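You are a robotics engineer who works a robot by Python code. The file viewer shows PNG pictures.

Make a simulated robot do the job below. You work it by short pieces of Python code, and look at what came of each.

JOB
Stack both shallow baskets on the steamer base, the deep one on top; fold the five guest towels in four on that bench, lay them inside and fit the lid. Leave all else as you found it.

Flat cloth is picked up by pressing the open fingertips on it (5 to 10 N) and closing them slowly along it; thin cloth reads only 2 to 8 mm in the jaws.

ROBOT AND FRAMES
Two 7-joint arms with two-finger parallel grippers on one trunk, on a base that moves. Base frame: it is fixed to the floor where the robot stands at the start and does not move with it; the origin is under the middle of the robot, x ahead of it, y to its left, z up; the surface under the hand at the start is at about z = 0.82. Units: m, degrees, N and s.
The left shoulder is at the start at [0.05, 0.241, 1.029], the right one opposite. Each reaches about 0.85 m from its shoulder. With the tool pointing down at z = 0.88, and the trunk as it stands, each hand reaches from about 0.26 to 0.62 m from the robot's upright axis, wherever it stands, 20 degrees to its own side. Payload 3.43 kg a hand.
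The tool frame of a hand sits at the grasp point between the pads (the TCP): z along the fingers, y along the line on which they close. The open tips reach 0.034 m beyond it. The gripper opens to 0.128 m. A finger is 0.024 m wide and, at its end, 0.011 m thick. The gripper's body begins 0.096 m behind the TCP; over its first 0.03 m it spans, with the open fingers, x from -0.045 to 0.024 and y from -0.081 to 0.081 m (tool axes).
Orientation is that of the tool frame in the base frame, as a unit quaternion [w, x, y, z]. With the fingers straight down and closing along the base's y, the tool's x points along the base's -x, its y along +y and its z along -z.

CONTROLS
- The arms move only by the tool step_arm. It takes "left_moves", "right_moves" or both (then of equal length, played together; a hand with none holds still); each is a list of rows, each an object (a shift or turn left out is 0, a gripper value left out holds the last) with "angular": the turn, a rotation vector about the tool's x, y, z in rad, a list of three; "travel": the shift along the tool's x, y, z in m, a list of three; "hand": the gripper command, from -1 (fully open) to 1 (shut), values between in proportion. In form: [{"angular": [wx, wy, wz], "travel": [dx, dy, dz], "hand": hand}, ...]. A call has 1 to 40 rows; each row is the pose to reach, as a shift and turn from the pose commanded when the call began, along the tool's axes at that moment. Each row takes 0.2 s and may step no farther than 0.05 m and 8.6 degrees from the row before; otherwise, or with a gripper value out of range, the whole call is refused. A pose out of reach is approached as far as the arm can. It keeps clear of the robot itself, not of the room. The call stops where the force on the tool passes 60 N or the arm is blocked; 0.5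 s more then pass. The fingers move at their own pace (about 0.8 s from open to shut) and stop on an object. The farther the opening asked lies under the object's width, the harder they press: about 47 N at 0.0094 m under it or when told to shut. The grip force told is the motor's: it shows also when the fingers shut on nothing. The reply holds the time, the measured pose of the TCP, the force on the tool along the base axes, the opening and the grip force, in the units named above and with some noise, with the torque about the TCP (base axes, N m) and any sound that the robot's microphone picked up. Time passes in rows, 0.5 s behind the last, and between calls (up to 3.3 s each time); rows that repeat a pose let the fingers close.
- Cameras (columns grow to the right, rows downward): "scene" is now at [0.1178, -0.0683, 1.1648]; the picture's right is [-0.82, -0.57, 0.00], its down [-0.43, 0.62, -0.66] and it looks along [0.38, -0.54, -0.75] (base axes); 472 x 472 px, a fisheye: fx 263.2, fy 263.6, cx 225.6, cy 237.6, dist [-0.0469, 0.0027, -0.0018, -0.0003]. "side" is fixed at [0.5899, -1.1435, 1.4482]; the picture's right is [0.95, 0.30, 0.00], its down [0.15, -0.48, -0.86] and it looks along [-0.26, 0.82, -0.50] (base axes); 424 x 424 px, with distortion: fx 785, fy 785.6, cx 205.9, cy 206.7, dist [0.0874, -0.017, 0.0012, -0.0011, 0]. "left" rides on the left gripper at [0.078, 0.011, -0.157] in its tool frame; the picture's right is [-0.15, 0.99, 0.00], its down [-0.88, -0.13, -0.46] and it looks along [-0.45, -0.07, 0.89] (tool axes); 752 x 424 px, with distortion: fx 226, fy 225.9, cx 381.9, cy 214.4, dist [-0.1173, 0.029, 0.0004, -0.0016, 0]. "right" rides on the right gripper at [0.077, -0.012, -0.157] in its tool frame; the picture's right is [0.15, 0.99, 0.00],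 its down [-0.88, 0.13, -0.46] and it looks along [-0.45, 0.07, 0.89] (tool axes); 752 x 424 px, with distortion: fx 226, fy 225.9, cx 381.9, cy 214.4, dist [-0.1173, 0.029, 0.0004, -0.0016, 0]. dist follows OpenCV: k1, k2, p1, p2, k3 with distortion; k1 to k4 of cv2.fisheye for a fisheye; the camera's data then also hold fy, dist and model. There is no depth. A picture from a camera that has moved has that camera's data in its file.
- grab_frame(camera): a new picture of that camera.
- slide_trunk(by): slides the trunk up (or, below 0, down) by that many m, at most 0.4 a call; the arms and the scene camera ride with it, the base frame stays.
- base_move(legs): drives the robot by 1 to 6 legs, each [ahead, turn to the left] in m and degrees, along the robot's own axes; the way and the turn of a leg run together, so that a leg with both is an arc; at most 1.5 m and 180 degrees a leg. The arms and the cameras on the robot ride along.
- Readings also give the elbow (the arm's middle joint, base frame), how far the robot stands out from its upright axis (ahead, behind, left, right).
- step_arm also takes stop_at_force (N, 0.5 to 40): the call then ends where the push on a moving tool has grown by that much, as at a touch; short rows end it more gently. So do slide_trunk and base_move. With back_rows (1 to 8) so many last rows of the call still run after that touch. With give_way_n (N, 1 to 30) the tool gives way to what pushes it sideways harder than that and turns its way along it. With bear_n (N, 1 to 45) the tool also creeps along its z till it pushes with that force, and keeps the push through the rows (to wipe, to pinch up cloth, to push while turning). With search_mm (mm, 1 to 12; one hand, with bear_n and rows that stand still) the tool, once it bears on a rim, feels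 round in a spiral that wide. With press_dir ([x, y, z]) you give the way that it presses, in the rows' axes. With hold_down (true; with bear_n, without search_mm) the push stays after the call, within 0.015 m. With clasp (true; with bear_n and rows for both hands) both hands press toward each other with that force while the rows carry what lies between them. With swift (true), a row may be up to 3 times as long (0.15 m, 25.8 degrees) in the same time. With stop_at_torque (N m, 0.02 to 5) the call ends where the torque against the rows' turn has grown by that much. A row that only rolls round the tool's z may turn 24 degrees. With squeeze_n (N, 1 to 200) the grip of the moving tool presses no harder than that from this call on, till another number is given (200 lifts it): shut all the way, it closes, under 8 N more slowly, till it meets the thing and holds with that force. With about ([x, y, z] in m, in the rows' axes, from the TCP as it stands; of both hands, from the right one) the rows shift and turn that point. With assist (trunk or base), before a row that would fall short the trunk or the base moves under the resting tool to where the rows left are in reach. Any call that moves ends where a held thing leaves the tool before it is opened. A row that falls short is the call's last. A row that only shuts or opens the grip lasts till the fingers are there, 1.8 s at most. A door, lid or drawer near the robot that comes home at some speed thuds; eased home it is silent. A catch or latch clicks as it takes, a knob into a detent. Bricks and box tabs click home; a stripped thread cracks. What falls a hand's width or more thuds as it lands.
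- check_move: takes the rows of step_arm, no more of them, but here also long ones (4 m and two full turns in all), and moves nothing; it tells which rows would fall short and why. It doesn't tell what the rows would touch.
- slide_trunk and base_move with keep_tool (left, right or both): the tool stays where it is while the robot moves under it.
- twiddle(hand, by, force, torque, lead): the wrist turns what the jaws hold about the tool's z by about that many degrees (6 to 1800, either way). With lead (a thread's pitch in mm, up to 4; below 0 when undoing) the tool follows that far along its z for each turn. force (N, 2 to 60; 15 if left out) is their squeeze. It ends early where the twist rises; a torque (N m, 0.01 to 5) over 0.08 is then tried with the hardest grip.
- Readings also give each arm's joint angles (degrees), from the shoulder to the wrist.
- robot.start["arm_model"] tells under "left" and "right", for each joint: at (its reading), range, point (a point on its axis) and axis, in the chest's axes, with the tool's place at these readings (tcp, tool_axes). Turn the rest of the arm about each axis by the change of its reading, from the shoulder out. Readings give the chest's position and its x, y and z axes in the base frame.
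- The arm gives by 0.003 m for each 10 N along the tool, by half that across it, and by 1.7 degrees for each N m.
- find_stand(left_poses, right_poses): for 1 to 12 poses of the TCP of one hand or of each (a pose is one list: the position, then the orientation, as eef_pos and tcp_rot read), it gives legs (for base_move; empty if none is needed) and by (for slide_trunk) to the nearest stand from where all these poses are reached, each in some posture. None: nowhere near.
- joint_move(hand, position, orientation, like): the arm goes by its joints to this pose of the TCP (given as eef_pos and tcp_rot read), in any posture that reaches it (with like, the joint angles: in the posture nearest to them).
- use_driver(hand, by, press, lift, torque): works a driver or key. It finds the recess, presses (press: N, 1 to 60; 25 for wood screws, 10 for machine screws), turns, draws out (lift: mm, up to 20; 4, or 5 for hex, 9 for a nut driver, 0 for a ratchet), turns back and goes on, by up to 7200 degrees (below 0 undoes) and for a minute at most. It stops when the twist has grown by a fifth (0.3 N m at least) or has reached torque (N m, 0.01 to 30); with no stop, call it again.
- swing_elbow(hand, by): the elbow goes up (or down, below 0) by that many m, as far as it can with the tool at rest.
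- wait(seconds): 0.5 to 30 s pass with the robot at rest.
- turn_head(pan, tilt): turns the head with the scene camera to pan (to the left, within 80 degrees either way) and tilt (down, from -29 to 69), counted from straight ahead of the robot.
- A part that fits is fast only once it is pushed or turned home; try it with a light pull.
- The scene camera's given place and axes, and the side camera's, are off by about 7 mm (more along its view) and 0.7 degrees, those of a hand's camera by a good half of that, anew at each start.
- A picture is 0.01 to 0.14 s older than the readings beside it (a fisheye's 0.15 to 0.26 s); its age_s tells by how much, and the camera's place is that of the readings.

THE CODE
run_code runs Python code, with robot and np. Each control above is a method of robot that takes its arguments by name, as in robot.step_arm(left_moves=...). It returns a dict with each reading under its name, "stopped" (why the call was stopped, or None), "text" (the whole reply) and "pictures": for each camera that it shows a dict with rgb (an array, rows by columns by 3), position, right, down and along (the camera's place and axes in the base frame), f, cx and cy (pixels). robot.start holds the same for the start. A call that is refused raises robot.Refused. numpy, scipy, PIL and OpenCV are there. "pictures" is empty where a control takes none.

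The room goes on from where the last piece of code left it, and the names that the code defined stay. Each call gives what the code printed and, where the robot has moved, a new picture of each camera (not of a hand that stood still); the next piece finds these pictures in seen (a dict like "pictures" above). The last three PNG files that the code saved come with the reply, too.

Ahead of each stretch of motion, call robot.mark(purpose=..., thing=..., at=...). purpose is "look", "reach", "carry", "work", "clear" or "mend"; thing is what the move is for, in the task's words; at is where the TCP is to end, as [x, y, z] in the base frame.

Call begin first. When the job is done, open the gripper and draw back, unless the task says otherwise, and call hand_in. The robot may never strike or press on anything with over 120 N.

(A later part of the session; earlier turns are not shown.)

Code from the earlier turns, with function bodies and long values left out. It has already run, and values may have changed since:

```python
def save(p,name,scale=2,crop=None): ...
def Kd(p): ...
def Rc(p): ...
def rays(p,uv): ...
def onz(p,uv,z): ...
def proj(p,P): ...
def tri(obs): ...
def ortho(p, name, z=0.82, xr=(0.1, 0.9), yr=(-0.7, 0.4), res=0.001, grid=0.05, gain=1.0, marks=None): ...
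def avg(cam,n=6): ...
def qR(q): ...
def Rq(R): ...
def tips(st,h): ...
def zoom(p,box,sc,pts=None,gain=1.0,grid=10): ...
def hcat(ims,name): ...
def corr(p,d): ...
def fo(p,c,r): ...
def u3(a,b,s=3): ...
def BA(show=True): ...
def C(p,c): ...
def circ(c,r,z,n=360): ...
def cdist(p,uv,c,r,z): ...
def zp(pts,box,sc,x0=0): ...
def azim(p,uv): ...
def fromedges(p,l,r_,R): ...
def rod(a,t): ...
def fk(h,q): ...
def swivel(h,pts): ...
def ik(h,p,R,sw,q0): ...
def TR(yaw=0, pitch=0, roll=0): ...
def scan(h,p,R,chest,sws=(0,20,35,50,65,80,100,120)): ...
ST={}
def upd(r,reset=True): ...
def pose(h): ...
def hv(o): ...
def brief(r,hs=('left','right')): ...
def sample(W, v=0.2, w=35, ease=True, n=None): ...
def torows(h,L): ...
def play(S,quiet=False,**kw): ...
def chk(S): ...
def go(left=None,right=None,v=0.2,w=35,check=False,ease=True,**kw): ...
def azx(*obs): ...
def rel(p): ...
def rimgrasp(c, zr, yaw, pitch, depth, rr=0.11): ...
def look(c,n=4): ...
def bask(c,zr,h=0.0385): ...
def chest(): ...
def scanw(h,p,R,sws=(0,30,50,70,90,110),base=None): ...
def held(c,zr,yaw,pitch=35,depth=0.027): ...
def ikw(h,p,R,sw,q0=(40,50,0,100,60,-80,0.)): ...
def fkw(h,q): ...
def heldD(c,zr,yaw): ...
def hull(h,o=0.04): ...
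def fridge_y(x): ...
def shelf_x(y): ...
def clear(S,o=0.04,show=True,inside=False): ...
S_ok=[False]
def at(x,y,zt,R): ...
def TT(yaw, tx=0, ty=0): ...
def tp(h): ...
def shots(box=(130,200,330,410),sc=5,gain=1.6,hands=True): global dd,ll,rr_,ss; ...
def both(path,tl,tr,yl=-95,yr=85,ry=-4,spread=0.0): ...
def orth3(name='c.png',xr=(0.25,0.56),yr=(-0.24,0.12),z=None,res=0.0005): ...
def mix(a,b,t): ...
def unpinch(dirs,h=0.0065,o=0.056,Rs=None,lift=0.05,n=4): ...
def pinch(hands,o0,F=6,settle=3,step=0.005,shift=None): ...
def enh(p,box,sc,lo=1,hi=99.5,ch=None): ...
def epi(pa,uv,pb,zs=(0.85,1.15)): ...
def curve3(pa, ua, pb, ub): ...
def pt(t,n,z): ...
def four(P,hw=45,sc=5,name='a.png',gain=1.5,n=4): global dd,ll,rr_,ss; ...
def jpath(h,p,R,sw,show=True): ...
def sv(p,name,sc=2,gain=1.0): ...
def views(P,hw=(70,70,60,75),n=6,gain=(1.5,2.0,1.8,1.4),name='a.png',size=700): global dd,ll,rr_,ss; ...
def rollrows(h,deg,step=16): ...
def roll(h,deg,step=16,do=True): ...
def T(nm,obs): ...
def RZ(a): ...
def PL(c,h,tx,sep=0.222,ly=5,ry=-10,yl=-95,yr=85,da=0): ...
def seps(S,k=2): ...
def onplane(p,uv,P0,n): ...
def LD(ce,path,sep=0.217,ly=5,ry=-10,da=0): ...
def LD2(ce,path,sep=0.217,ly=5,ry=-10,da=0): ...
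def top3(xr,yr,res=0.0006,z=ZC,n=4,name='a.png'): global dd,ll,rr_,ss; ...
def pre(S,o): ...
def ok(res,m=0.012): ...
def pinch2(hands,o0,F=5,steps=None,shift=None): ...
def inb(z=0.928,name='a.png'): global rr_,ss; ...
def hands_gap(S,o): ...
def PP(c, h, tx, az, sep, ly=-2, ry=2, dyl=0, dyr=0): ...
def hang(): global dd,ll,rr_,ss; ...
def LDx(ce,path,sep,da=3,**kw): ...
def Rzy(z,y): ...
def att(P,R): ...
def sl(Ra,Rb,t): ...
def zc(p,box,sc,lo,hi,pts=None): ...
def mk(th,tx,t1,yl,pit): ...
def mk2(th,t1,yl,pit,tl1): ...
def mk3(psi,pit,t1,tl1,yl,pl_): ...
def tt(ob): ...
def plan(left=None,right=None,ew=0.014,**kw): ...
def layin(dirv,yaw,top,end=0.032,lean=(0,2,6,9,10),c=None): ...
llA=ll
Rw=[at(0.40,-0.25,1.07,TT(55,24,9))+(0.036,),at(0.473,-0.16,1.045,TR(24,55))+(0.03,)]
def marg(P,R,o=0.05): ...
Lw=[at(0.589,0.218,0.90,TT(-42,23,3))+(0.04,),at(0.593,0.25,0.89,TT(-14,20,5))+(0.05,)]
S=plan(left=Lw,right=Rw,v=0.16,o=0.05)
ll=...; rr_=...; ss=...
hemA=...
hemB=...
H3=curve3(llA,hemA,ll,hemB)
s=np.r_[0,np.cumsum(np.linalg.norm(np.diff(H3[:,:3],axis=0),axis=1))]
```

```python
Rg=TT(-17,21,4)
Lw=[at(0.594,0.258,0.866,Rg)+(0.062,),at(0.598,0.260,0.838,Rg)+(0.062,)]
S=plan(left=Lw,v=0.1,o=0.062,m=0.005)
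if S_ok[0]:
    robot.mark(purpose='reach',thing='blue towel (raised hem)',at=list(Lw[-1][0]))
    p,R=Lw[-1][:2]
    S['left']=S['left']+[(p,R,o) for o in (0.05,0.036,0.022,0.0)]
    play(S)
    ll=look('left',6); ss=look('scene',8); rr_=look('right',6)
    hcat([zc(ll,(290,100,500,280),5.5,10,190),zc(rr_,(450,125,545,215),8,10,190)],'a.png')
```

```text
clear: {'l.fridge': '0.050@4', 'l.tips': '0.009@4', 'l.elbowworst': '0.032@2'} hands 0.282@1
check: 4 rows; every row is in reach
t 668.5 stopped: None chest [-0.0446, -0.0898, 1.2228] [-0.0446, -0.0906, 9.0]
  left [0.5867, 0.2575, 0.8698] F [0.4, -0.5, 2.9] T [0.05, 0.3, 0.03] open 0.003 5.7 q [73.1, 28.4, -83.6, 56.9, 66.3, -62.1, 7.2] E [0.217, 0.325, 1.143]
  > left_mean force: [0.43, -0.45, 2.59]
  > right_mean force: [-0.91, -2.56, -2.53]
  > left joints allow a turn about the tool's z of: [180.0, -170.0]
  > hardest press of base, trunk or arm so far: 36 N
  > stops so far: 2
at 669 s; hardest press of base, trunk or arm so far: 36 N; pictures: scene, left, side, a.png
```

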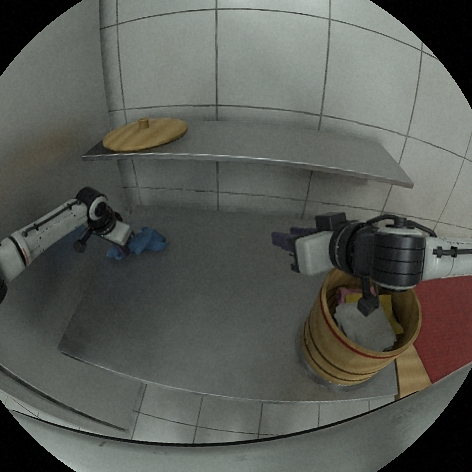

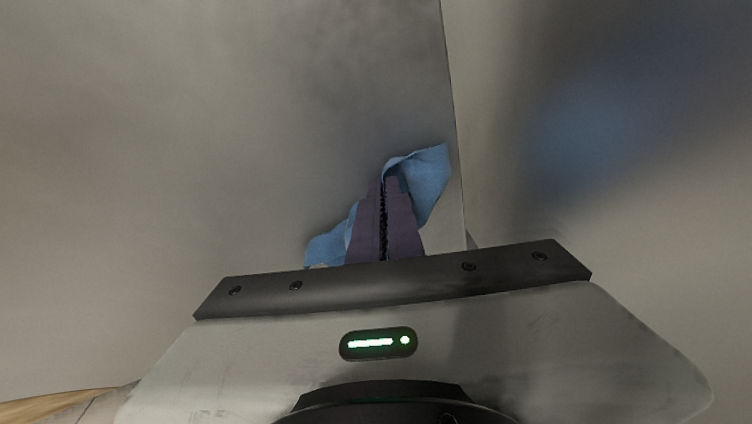

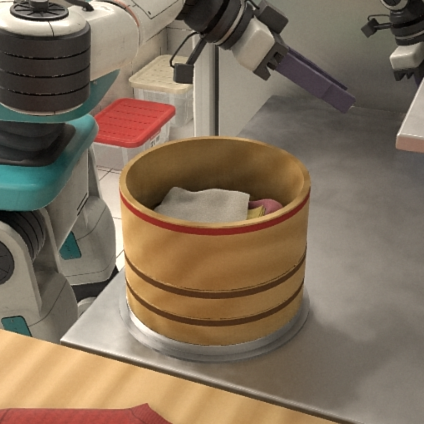

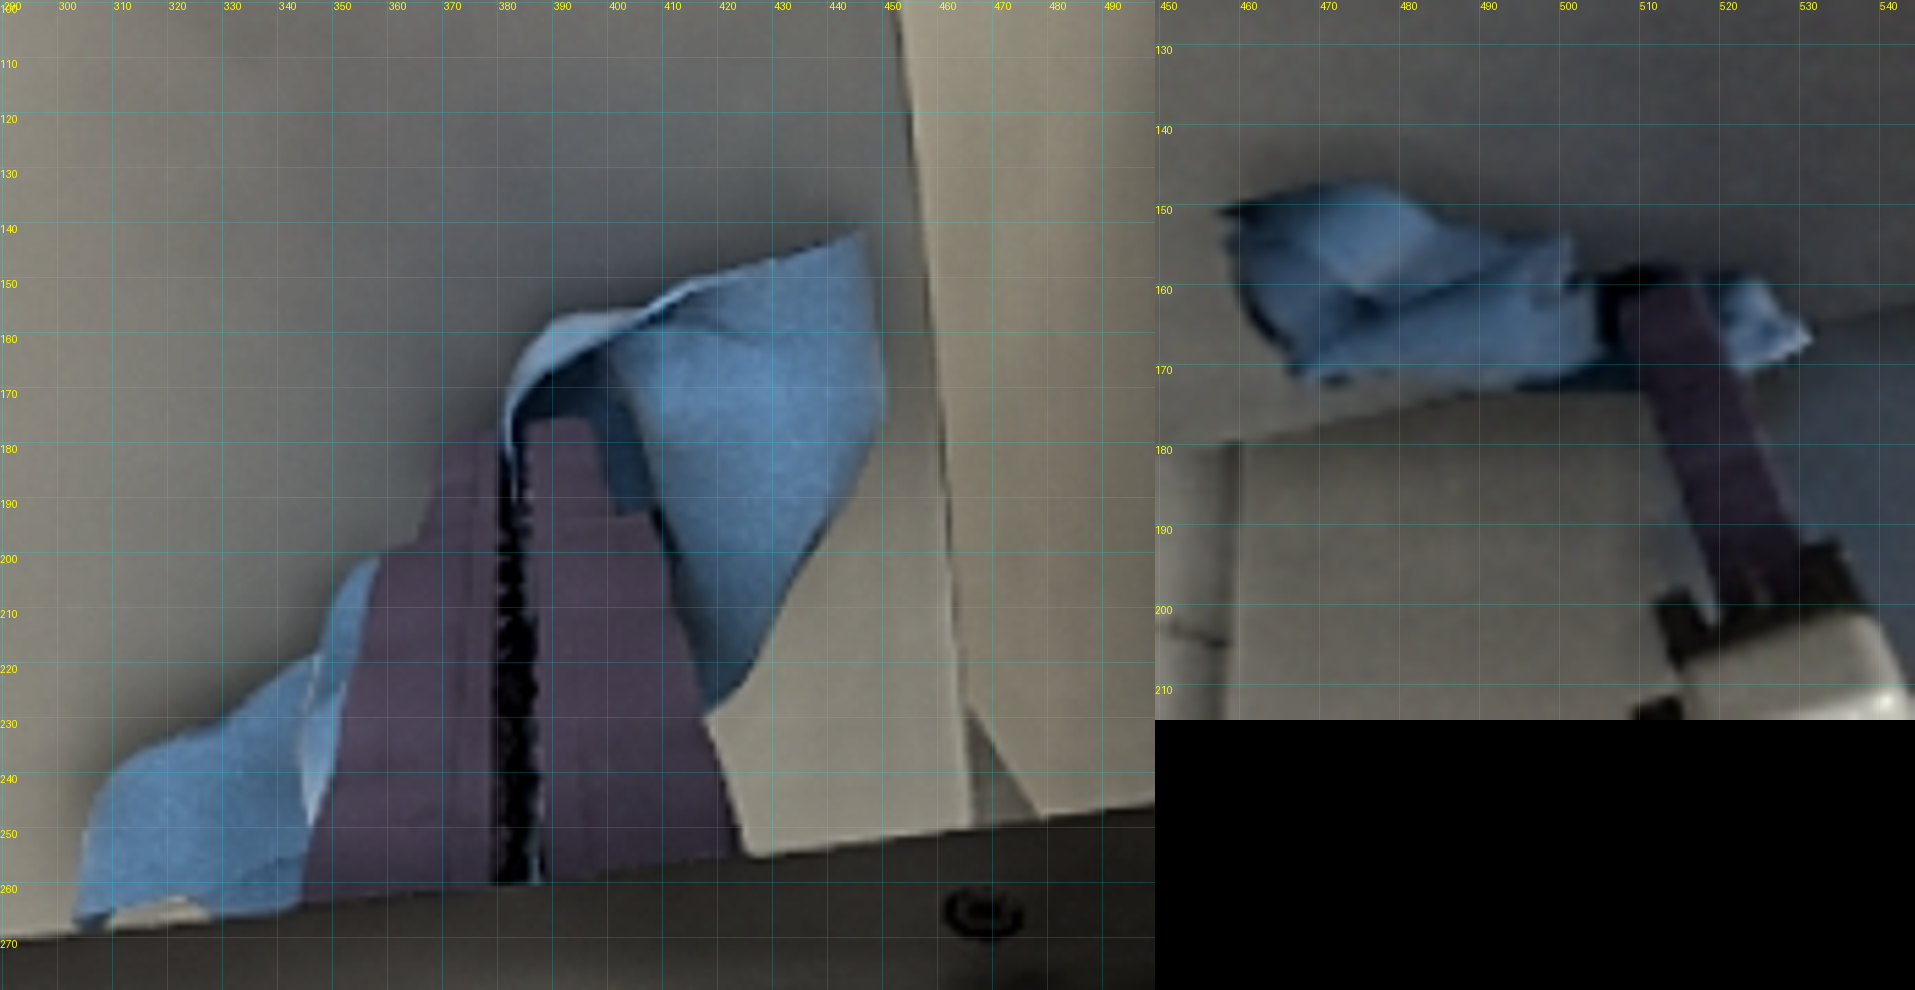

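```python
Lw=[at(0.59,0.235,0.885,TT(-15,20,5)),at(0.562,0.14,0.965,TT(-10,20,2)),at(0.538,0.045,1.06,TT(-6,25,-11)),at(0.528,0.008,1.19,TT(-4,28,-20))]
S=plan(left=Lw,v=0.2,o=0.004)
if S_ok[0]:
    robot.mark(purpose='work',thing='blue towel (lift it by the hem to hang open)',at=list(Lw[-1][0]))
    play(S)
    views(np.array([0.52,0.008,1.07]),hw=(110,110,80,120))
```

```text
clear: {'l.tips': '0.035@1', 'l.elbowworst': '0.035@3'} hands 0.148@9
check: 13 rows; every row is in reach
t 671.7 stopped: None chest [-0.0445, -0.0898, 1.2226] [-0.0446, -0.0906, 9.0]
  left [0.5124, 0.0197, 1.2192] F [0.5, 0.1, 0.5] T [0.07, 0.31, -0.14] open 0.003 5.2 q [97.2, 23.0, -64.5, 84.6, 83.3, -86.0, 49.3] E [0.239, 0.303, 1.268]
  > left joints allow a turn about the tool's z of: [220.0, -120.0]
  > hardest press of base, trunk or arm so far: 36 N
  > stops so far: 2
at 673 s; hardest press of base, trunk or arm so far: 36 N; pictures: scene, left, side, a.png
```

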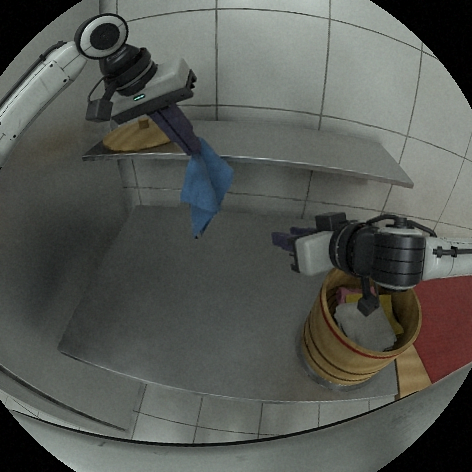

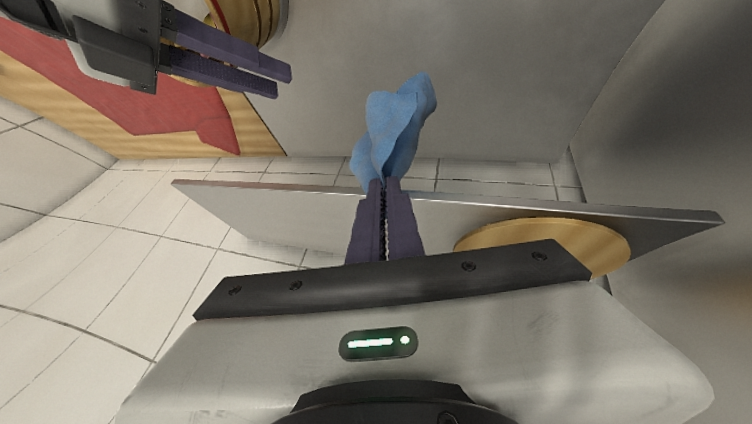

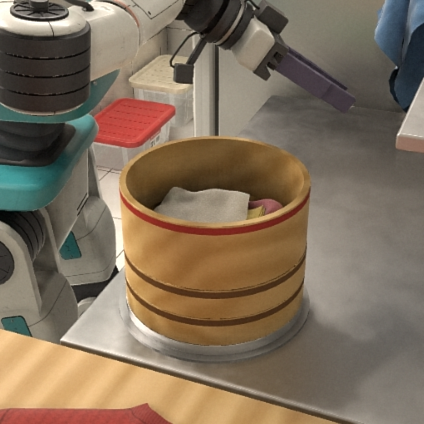

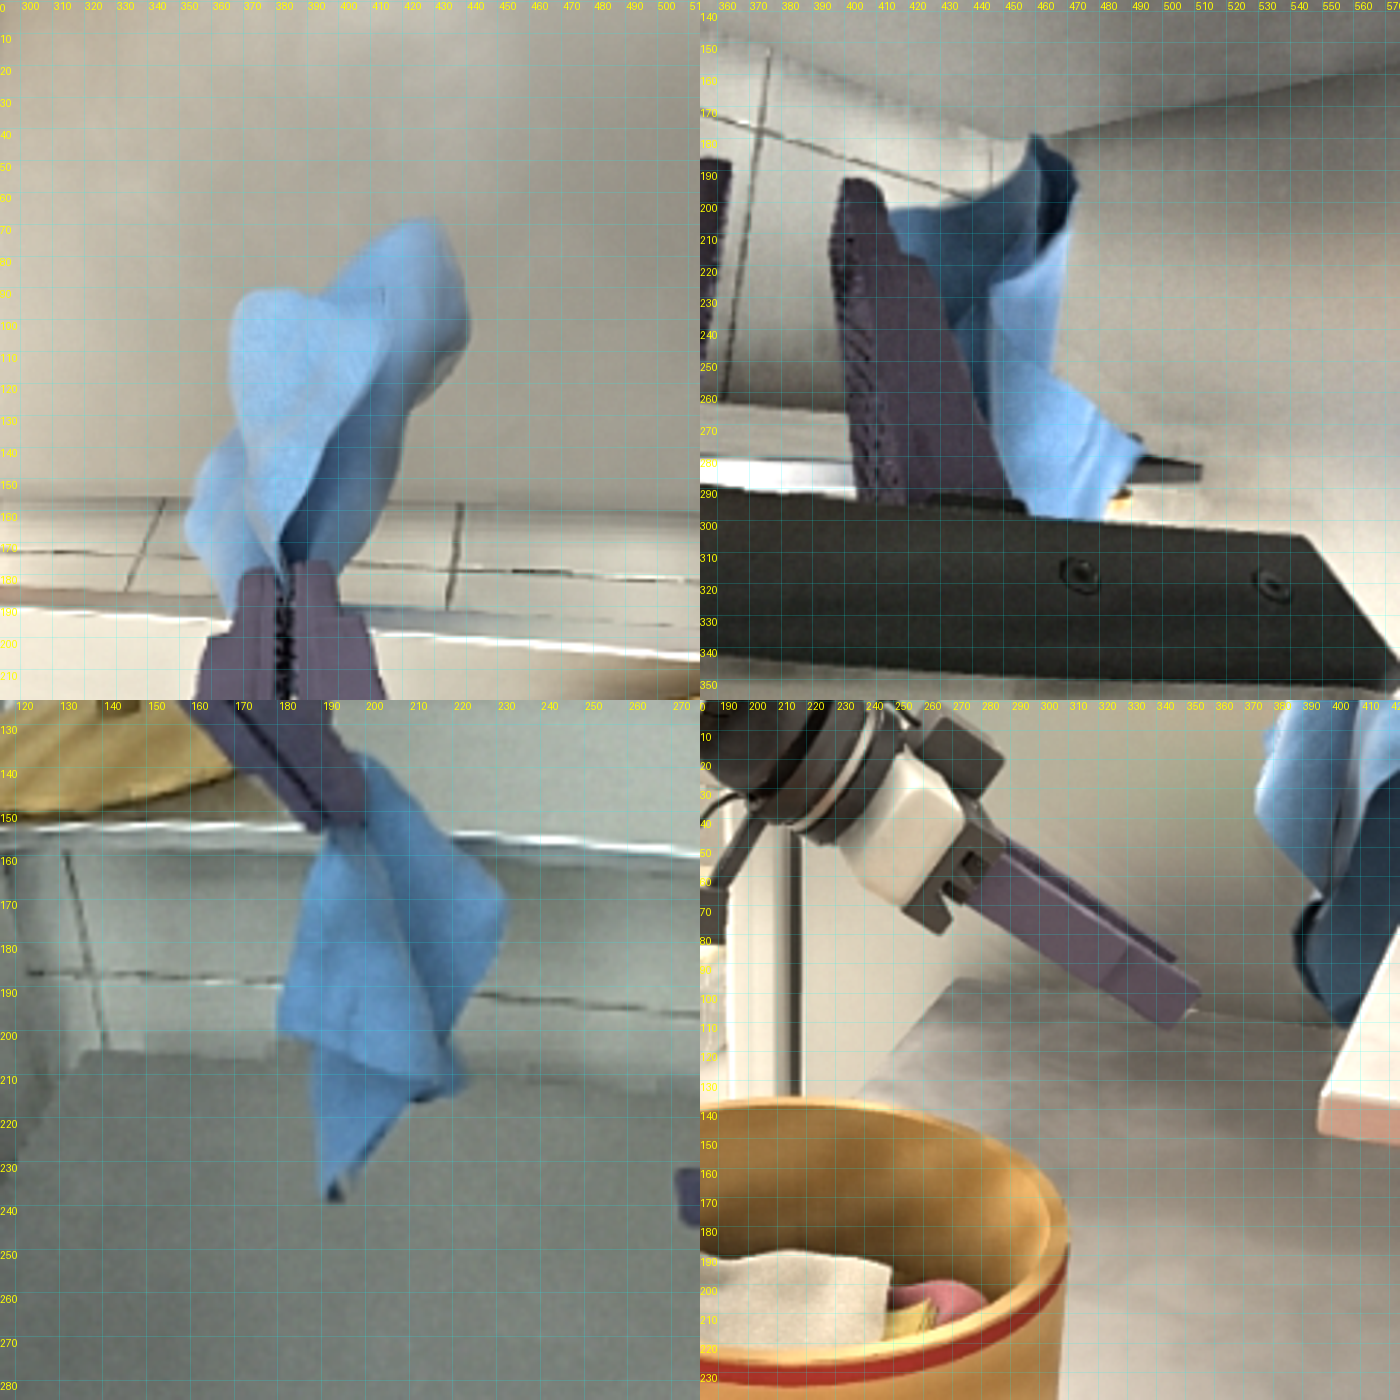

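```python
ll=look('left',10); ss=look('scene',16); rr_=look('right',10); dd=look('side',8)
hcat([zc(ss,(165,125,245,250),10,20,130),zc(ll,(340,60,450,200),9,50,170)],'a.png')
hcat([zc(rr_,(395,165,505,305),9,10,170),zc(dd,(360,0,424,125),10,10,170)],'b.png')
print(ST['left_opening'],[ (k,ST[k]) for k in ST if 'grip' in k])
```

```text
0.003 []
at 674 s; hardest press of base, trunk or arm so far: 36 N; pictures: a.png, b.png
```

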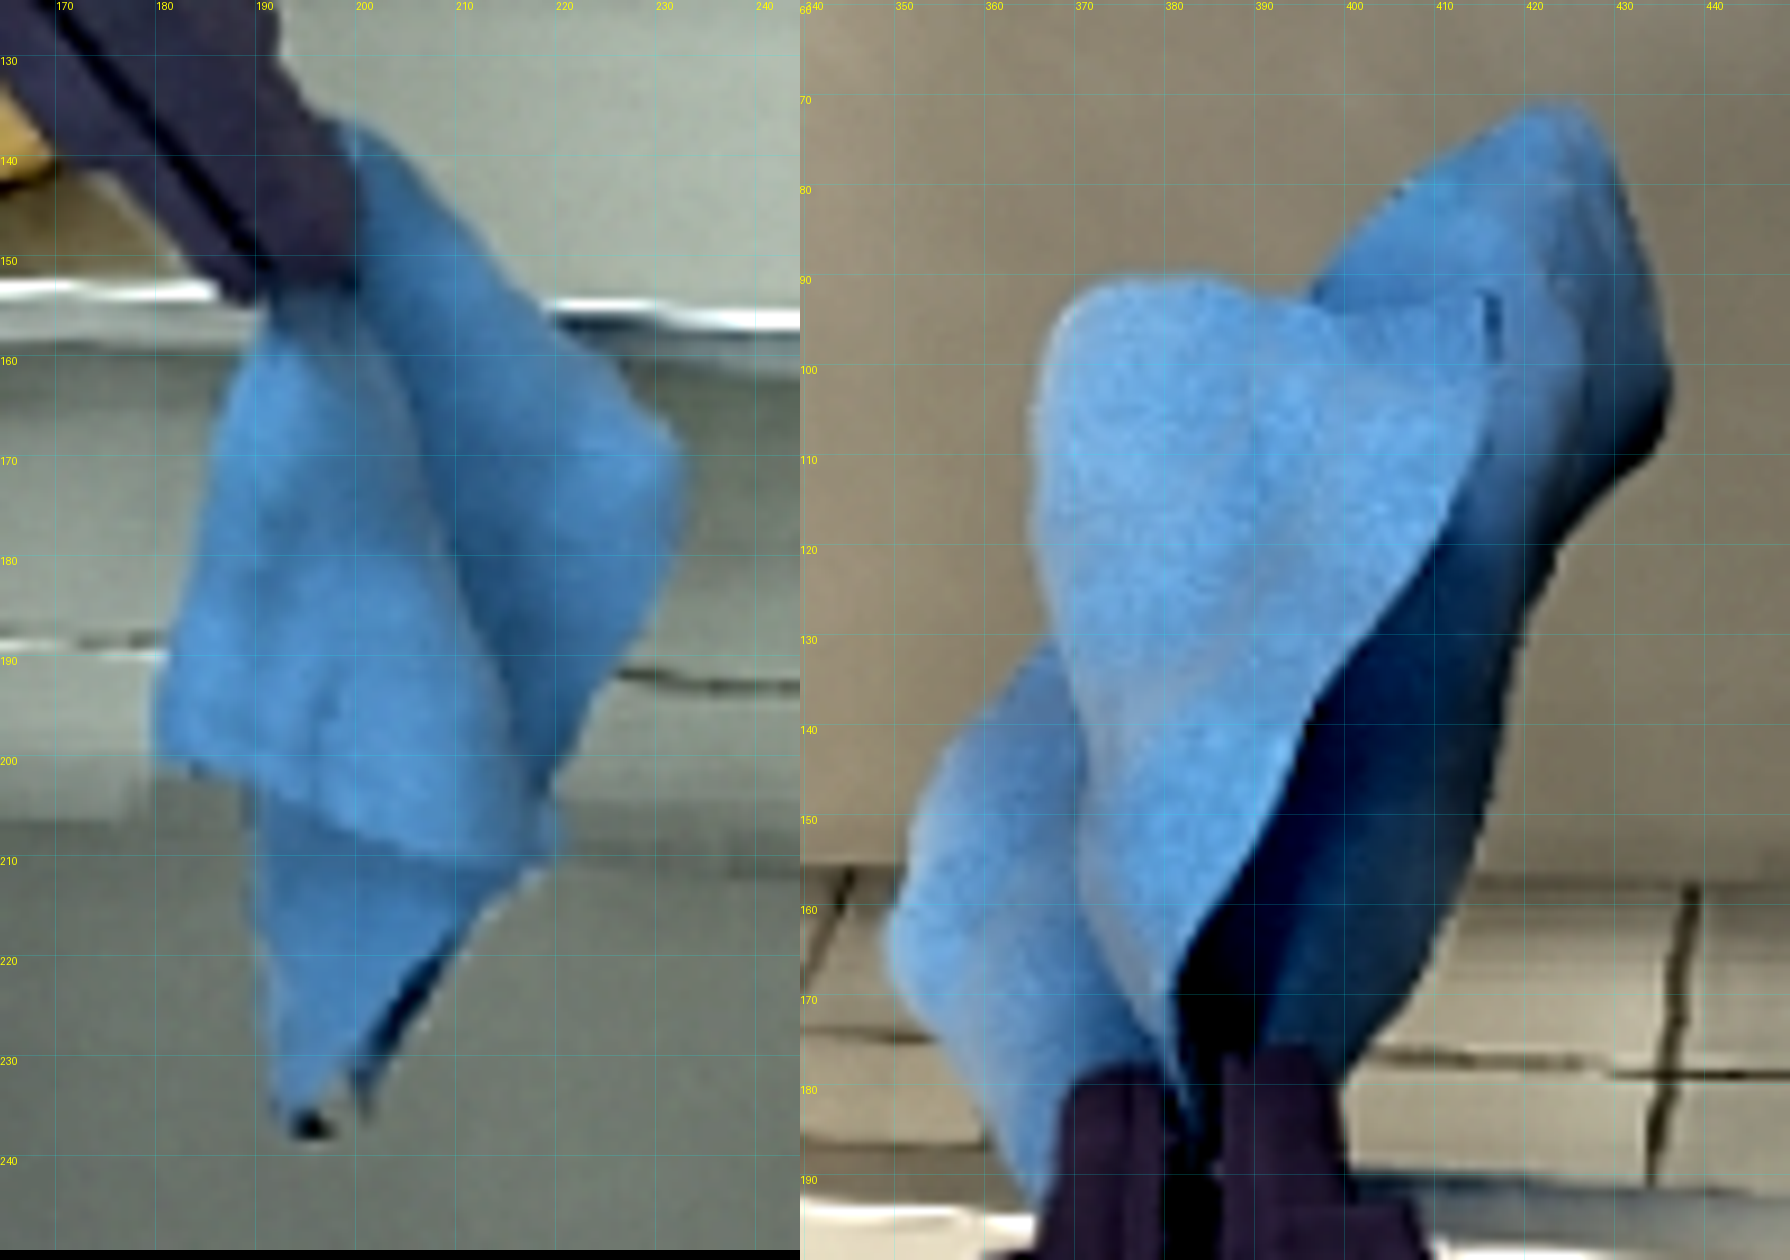

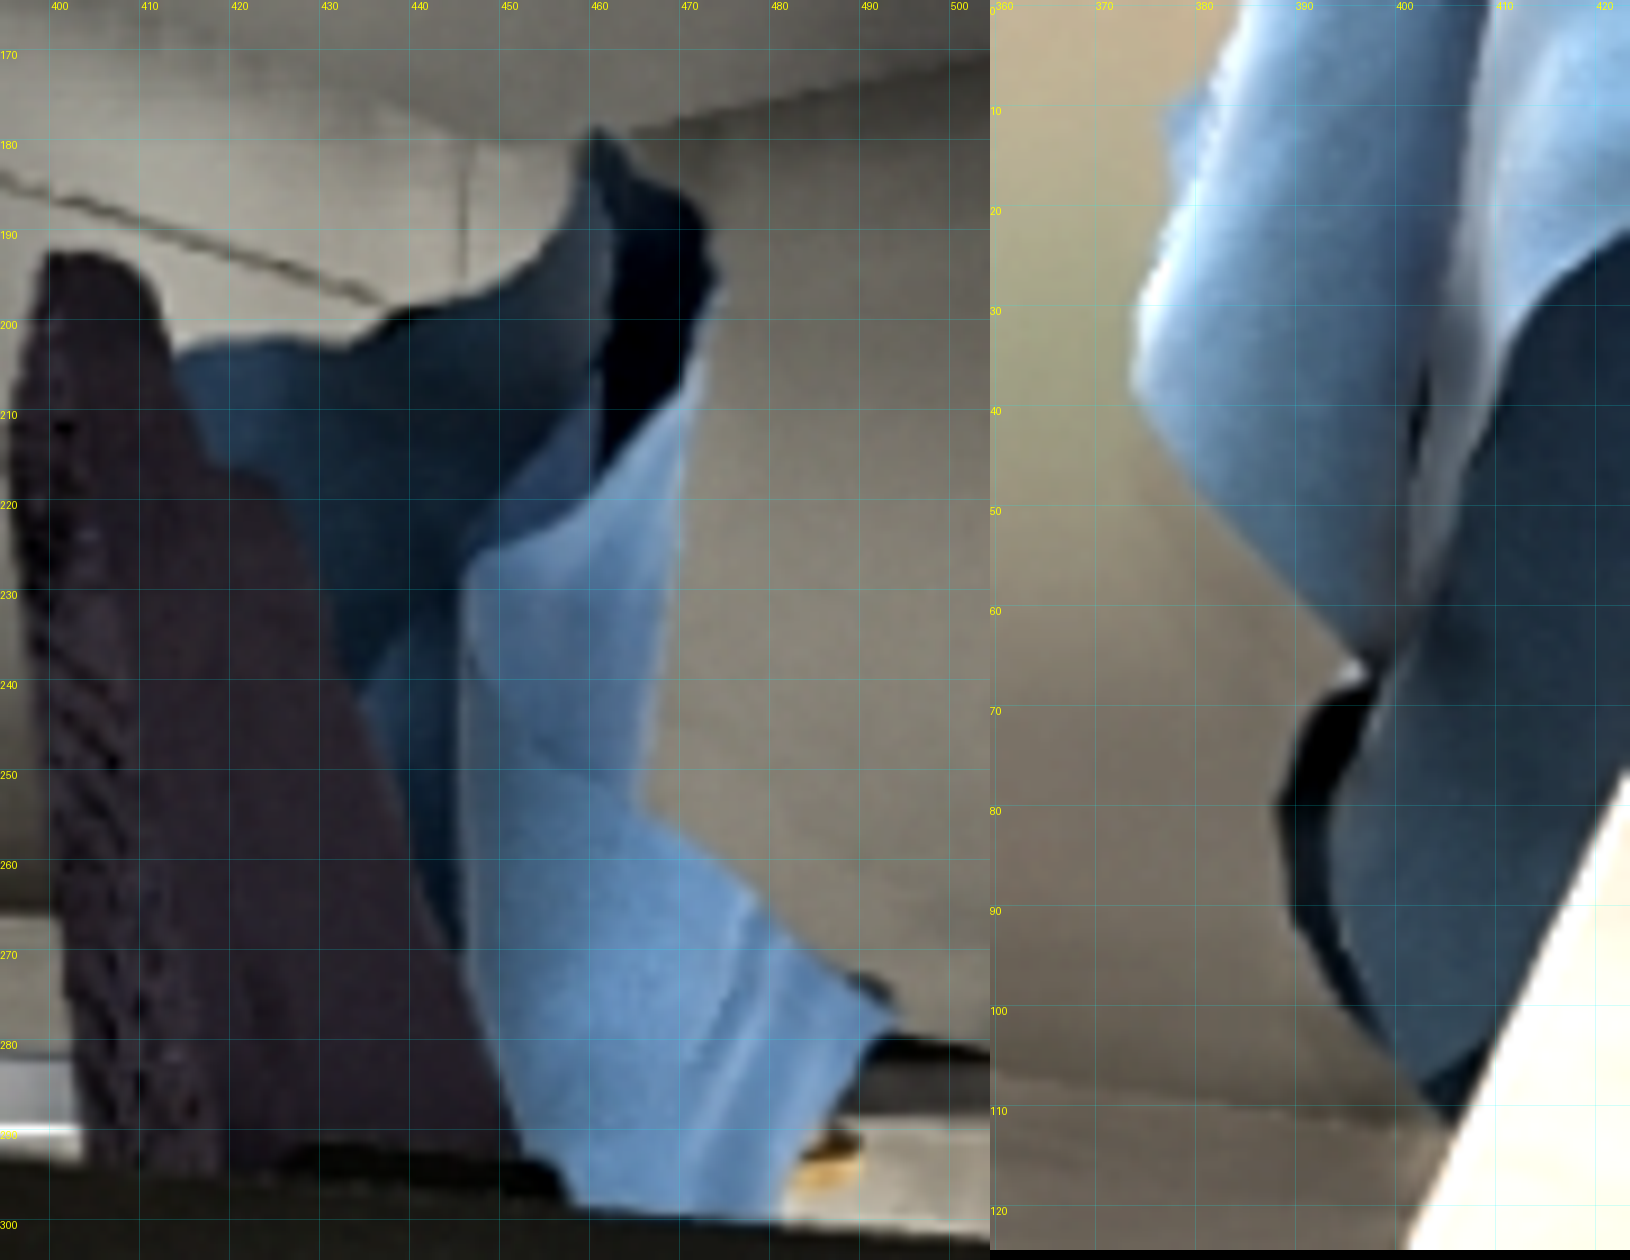

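```python
pA=T('A',[(ll,(415.5,92)),(ss,(180.5,199.5)),(rr_,(494,277.5)),(dd,(376.5,10.5))])
p1=T('e1',[(ll,(382,90)),(rr_,(465,254))])
p2=T('e2',[(ll,(367,96)),(dd,(373.5,39))])
p3=T('e3',[(ss,(221,210)),(rr_,(446,227))])
p4=T('e4',[(dd,(396,67)),(rr_,(470,208))])
p5=T('low',[(ss,(195,238)),(rr_,(461,179))])
p6=T('low2',[(dd,(405,112)),(rr_,(461,179))])
p7=T('far',[(ss,(232.5,169)),(ll,(349,163))])
print(tp('left'))
hcat([zc(ll,(395,70,440,115),18,50,150),zc(rr_,(460,245,505,300),16,20,170)],'a.png')
```

```text
A [0.4864 0.032  1.1068] [0.     0.0005 0.0003 0.0003] | ll [415.5  92. ] rr [493.8 277.6] ss [180.4 199.8] dd [376.6  10.3]
e1 [ 0.4973 -0.0131  1.0781] [0.0032 0.0032] | ll [380.7  92.7] rr [467.3 252.9] ss [206.4 209.7] dd [378.3  39.6]
e2 [ 0.4935 -0.0276  1.084 ] [0.0019 0.0019] | ll [366.4  94.3] rr [461.6 256.9] ss [213.7 208.6] dd [374.8  38.5]
e3 [ 0.5245 -0.0353  1.051 ] [0.0067 0.0067] | ll [375.1 103.3] rr [442.2 230.1] ss [219.4 212.9] dd [393.6  64.5]
e4 [0.5256 0.0229 1.0171] [0.0088 0.0088] | ll [422.8  84.7] rr [471.3 213.6] ss [192.5 224.3] dd [395.7  72.9]
low [0.5527 0.0258 0.9543] [0.0013 0.0013] | ll [431.7  80.7] rr [461.6 178.5] ss [195.2 237.5] dd [408.9 112.5]
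low2 [0.5471 0.0183 0.958 ] [0.0004 0.0004] | ll [426.2  79. ] rr [461.  178.8] ss [197.9 238.1] dd [405.1 111.7]
far [ 0.5511 -0.0579  1.1356] [0.0028 0.0028] | ll [347.9 165. ] rr [410.5 288.8] ss [231.8 170.2] dd [419.8  11.6]
[0.52813863 0.0085162  1.19121397]
at 674 s; hardest press of base, trunk or arm so far: 36 N; pictures: a.png
```

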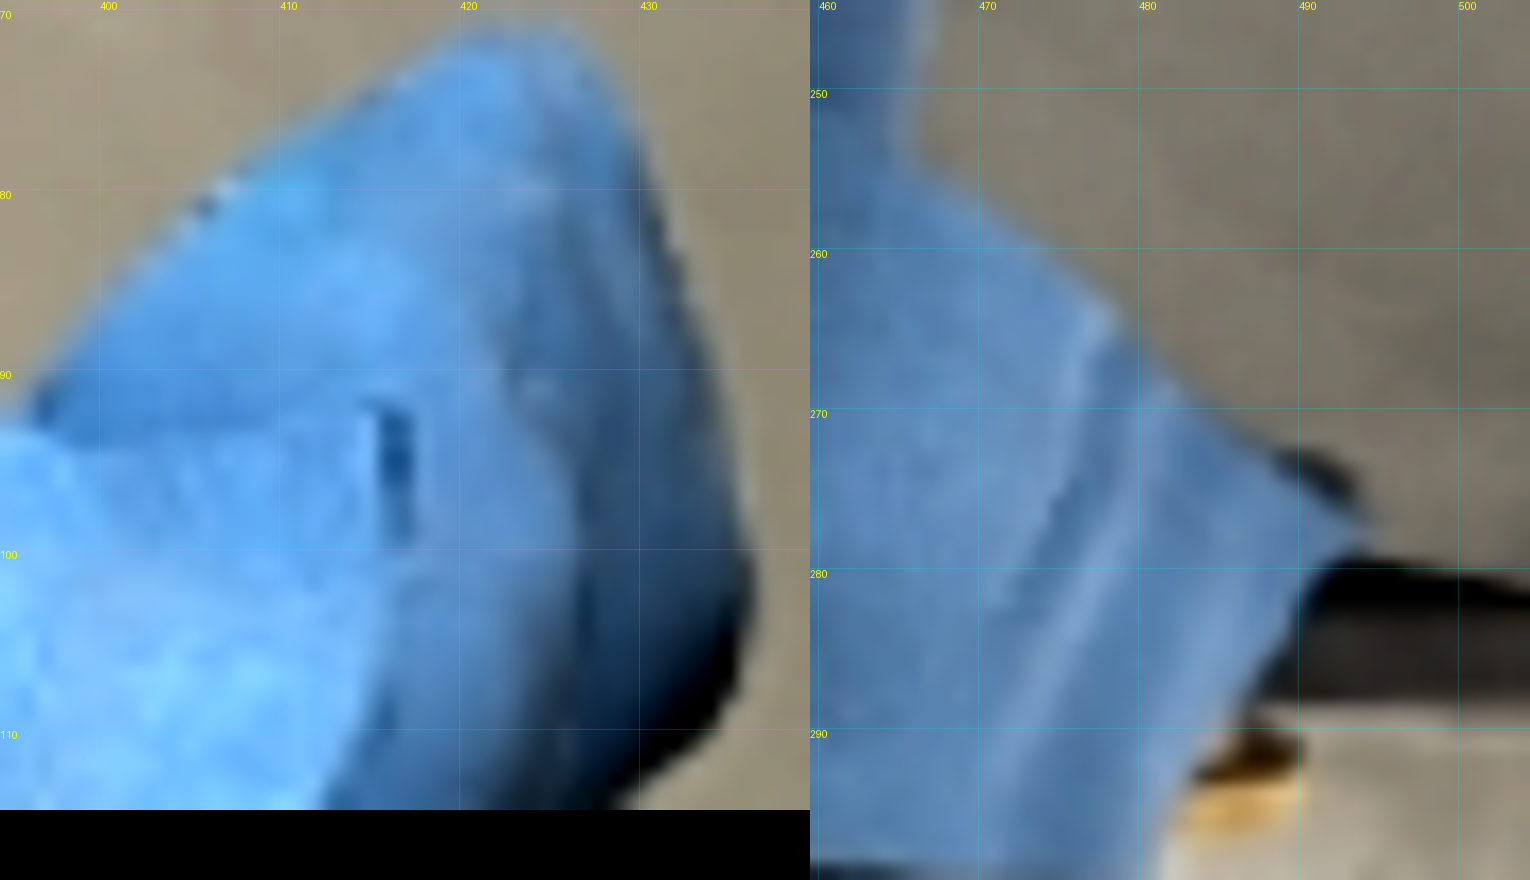

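```python
Lw=[at(0.521,0.010,1.188,TT(40,25,-17)),at(0.518,0.014,1.185,TT(86,22,-12))]
Rw=[at(0.45,-0.13,1.068,TR(27,59))+(0.03,),at(0.43,-0.10,1.085,TR(29,63))+(0.03,)]
S=plan(left=Lw,right=Rw,v=0.15,w=38,o=0.03)
if S_ok[0]:
    robot.mark(purpose='reach',thing='blue towel (its free corner)',at=list(Rw[-1][0]))
    play(S)
    views(np.array([0.51,-0.01,1.09]),hw=(90,100,70,100))
```

```text
clear: {'l.elbowworst': '0.048@1'} hands 0.133@13
check: 13 rows; right hand would fall short: row 6, 7, 8, 9, 10, 11, 12, 13 (row 6: joint 4 at its end (1 is at the shoulder); short by 0.007 m and 1.0 degrees; the last pose is in reach with the trunk moved by -0.15 m; with assist the robot looks for a place from which the rows are in reach)
NOT OK
at 674 s; hardest press of base, trunk or arm so far: 36 N; pictures: scene, side
```

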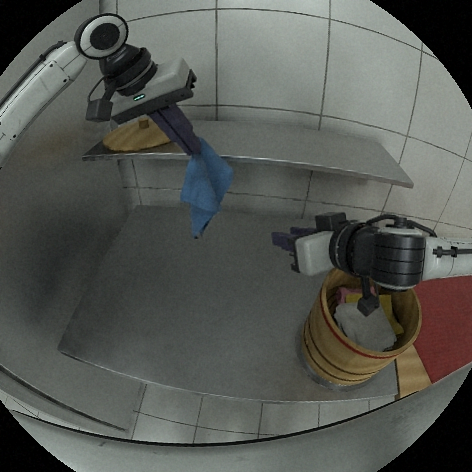

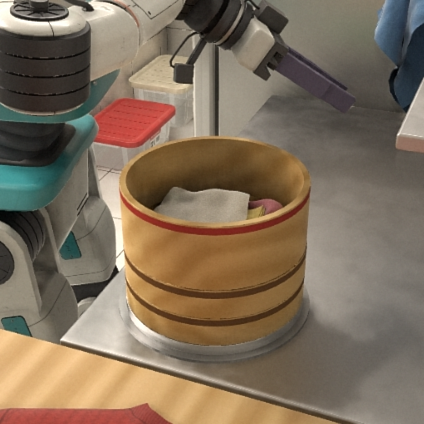

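```python
Lw=[at(0.524,0.013,1.188,TT(45,25,-17)),at(0.522,0.02,1.185,TT(95,22,-12))]
Rw=[at(0.467,-0.135,1.065,TR(31,58))+(0.03,),at(0.458,-0.105,1.082,TR(38,62))+(0.03,)]
S=plan(left=Lw,right=Rw,v=0.15,w=38,o=0.03)
if S_ok[0]:
    robot.mark(purpose='reach',thing='blue towel (its free corner)',at=list(Rw[-1][0]))
    play(S)
    views(np.array([0.51,-0.01,1.09]),hw=(90,100,70,100))
```

```text
clear: {'l.elbowworst': '0.048@1'} hands 0.132@14
check: 14 rows; every row is in reach
t 676.7 stopped: None chest [-0.0445, -0.0898, 1.2228] [-0.0446, -0.0906, 9.0]
  left [0.509, 0.0281, 1.2171] F [-0.5, 0.6, -2.5] T [-0.08, -0.28, -0.4] open 0.003 4.7 q [99.7, 17.7, -64.8, 77.0, 82.9, -95.8, 145.6] E [0.249, 0.276, 1.282]
  right [0.4351, -0.1237, 1.0967] F [0.5, -3.4, -1.7] T [0.55, -0.74, 0.42] open 0.0297 0.2 q [87.4, 60.1, -90.9, 141.2, 30.4, -56.4, 70.5] E [0.249, -0.551, 1.215]
  > left joints allow a turn about the tool's z of: [310.0, -30.0]
  > right joints allow a turn about the tool's z of: [190.0, -290.0]
  > hardest press of base, trunk or arm so far: 36 N
  > stops so far: 2
at 678 s; hardest press of base, trunk or arm so far: 36 N; pictures: scene, right, left, side, a.png
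```

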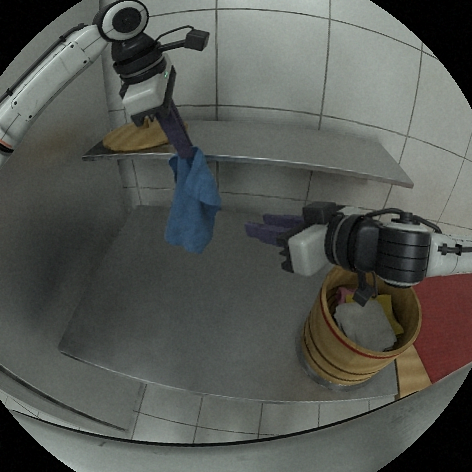

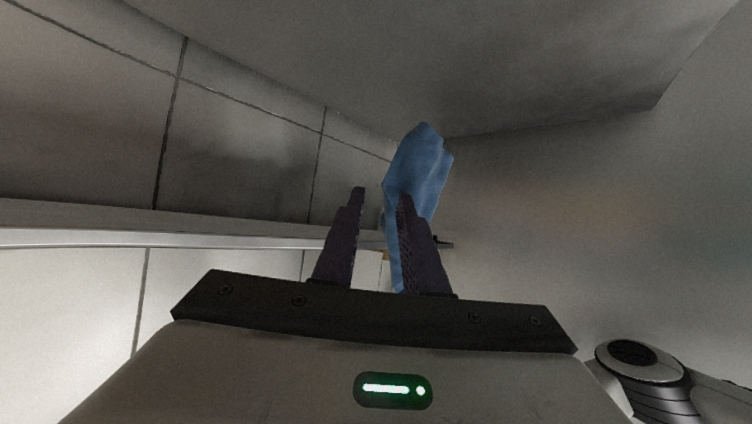

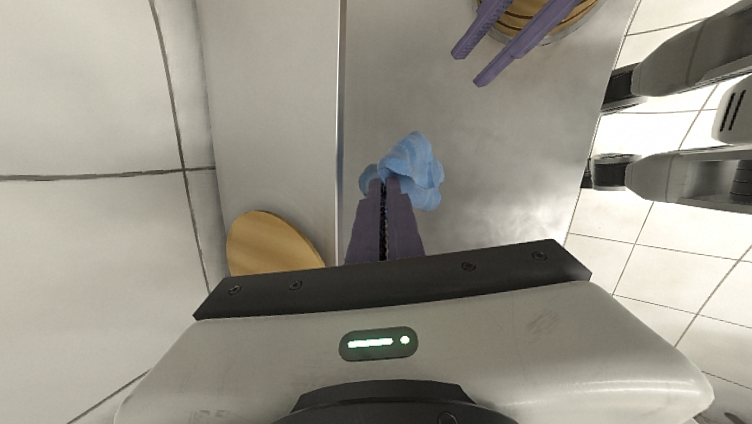

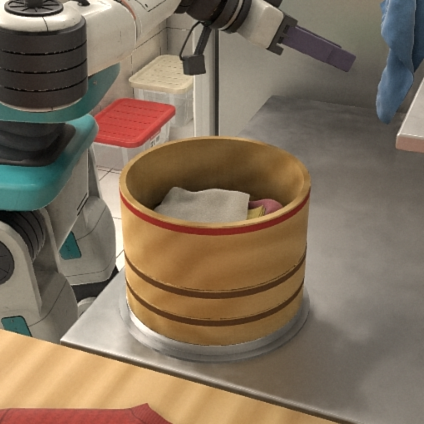

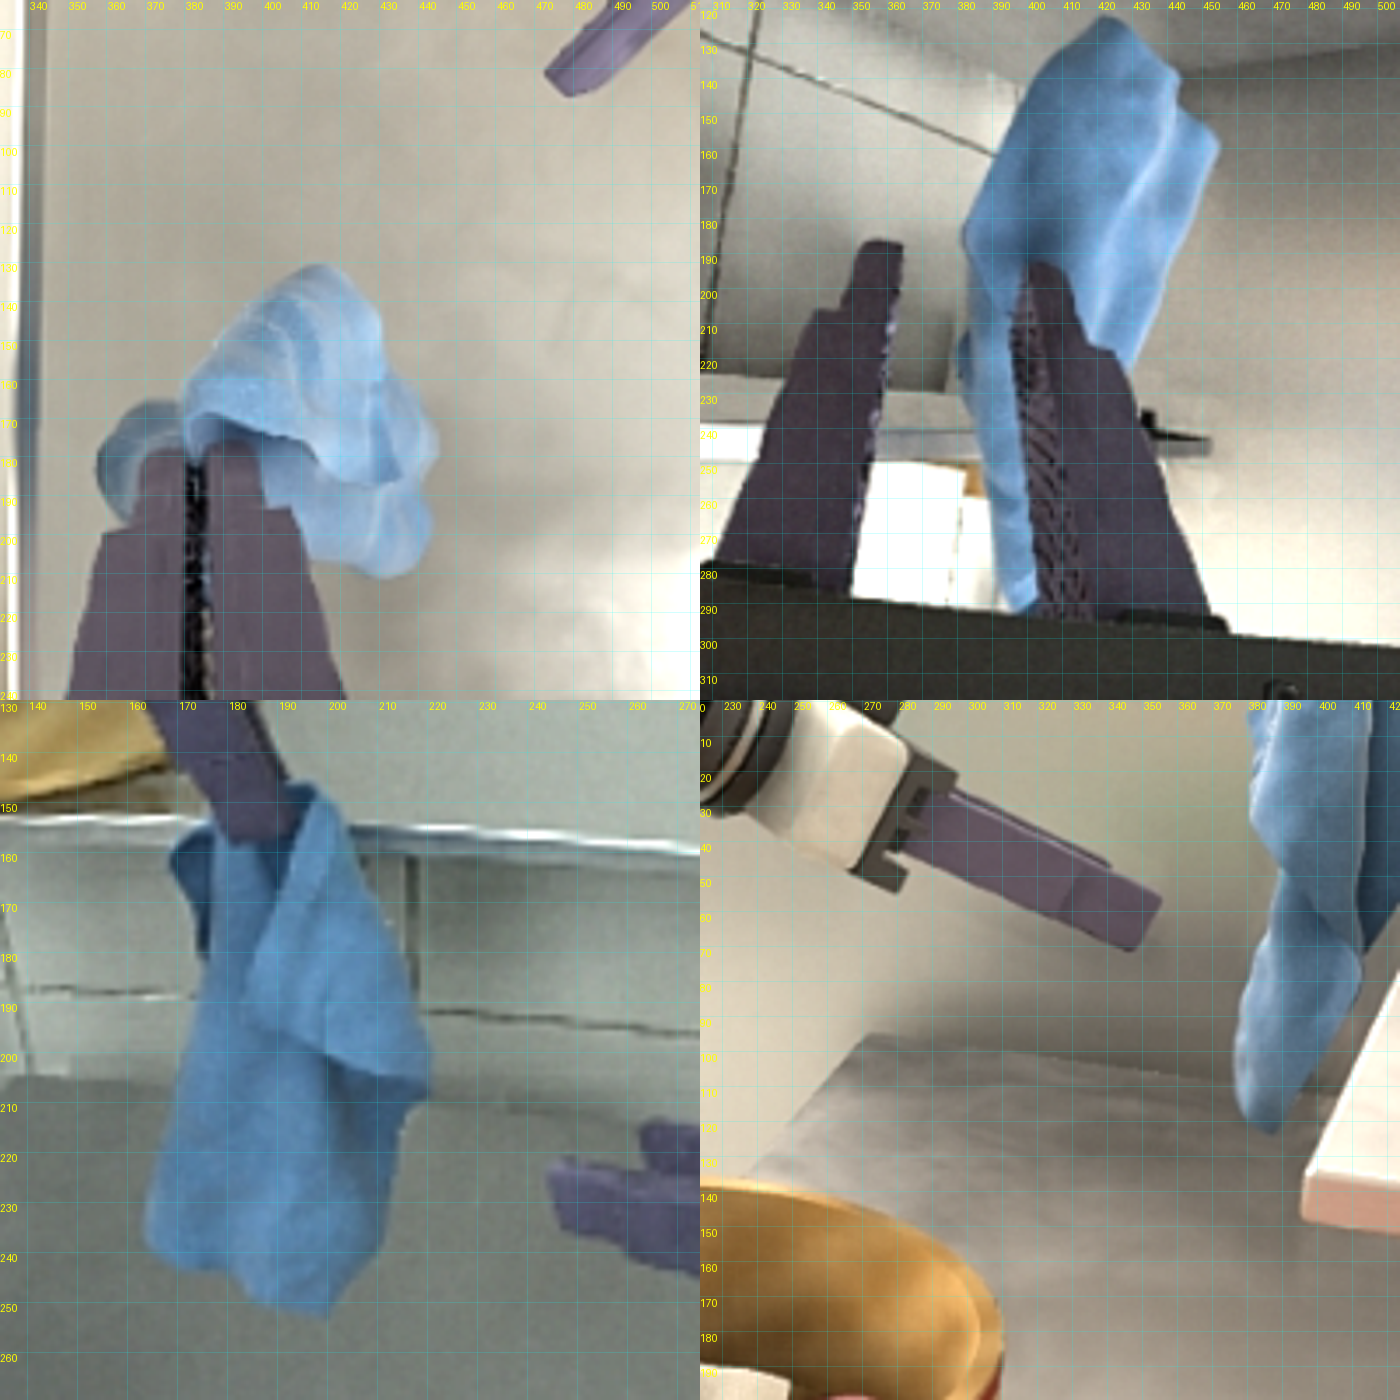

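```python
ll=look('left',10); ss=look('scene',16); rr_=look('right',10); dd=look('side',8)
hcat([zc(ss,(155,135,235,260),10,20,130),zc(ll,(345,115,460,225),10,80,240)],'a.png')
hcat([zc(rr_,(365,115,465,305),7,10,170),zc(dd,(360,0,424,130),10,10,170)],'b.png')
```

```text
at 678 s; hardest press of base, trunk or arm so far: 36 N; pictures: a.png, b.png
```

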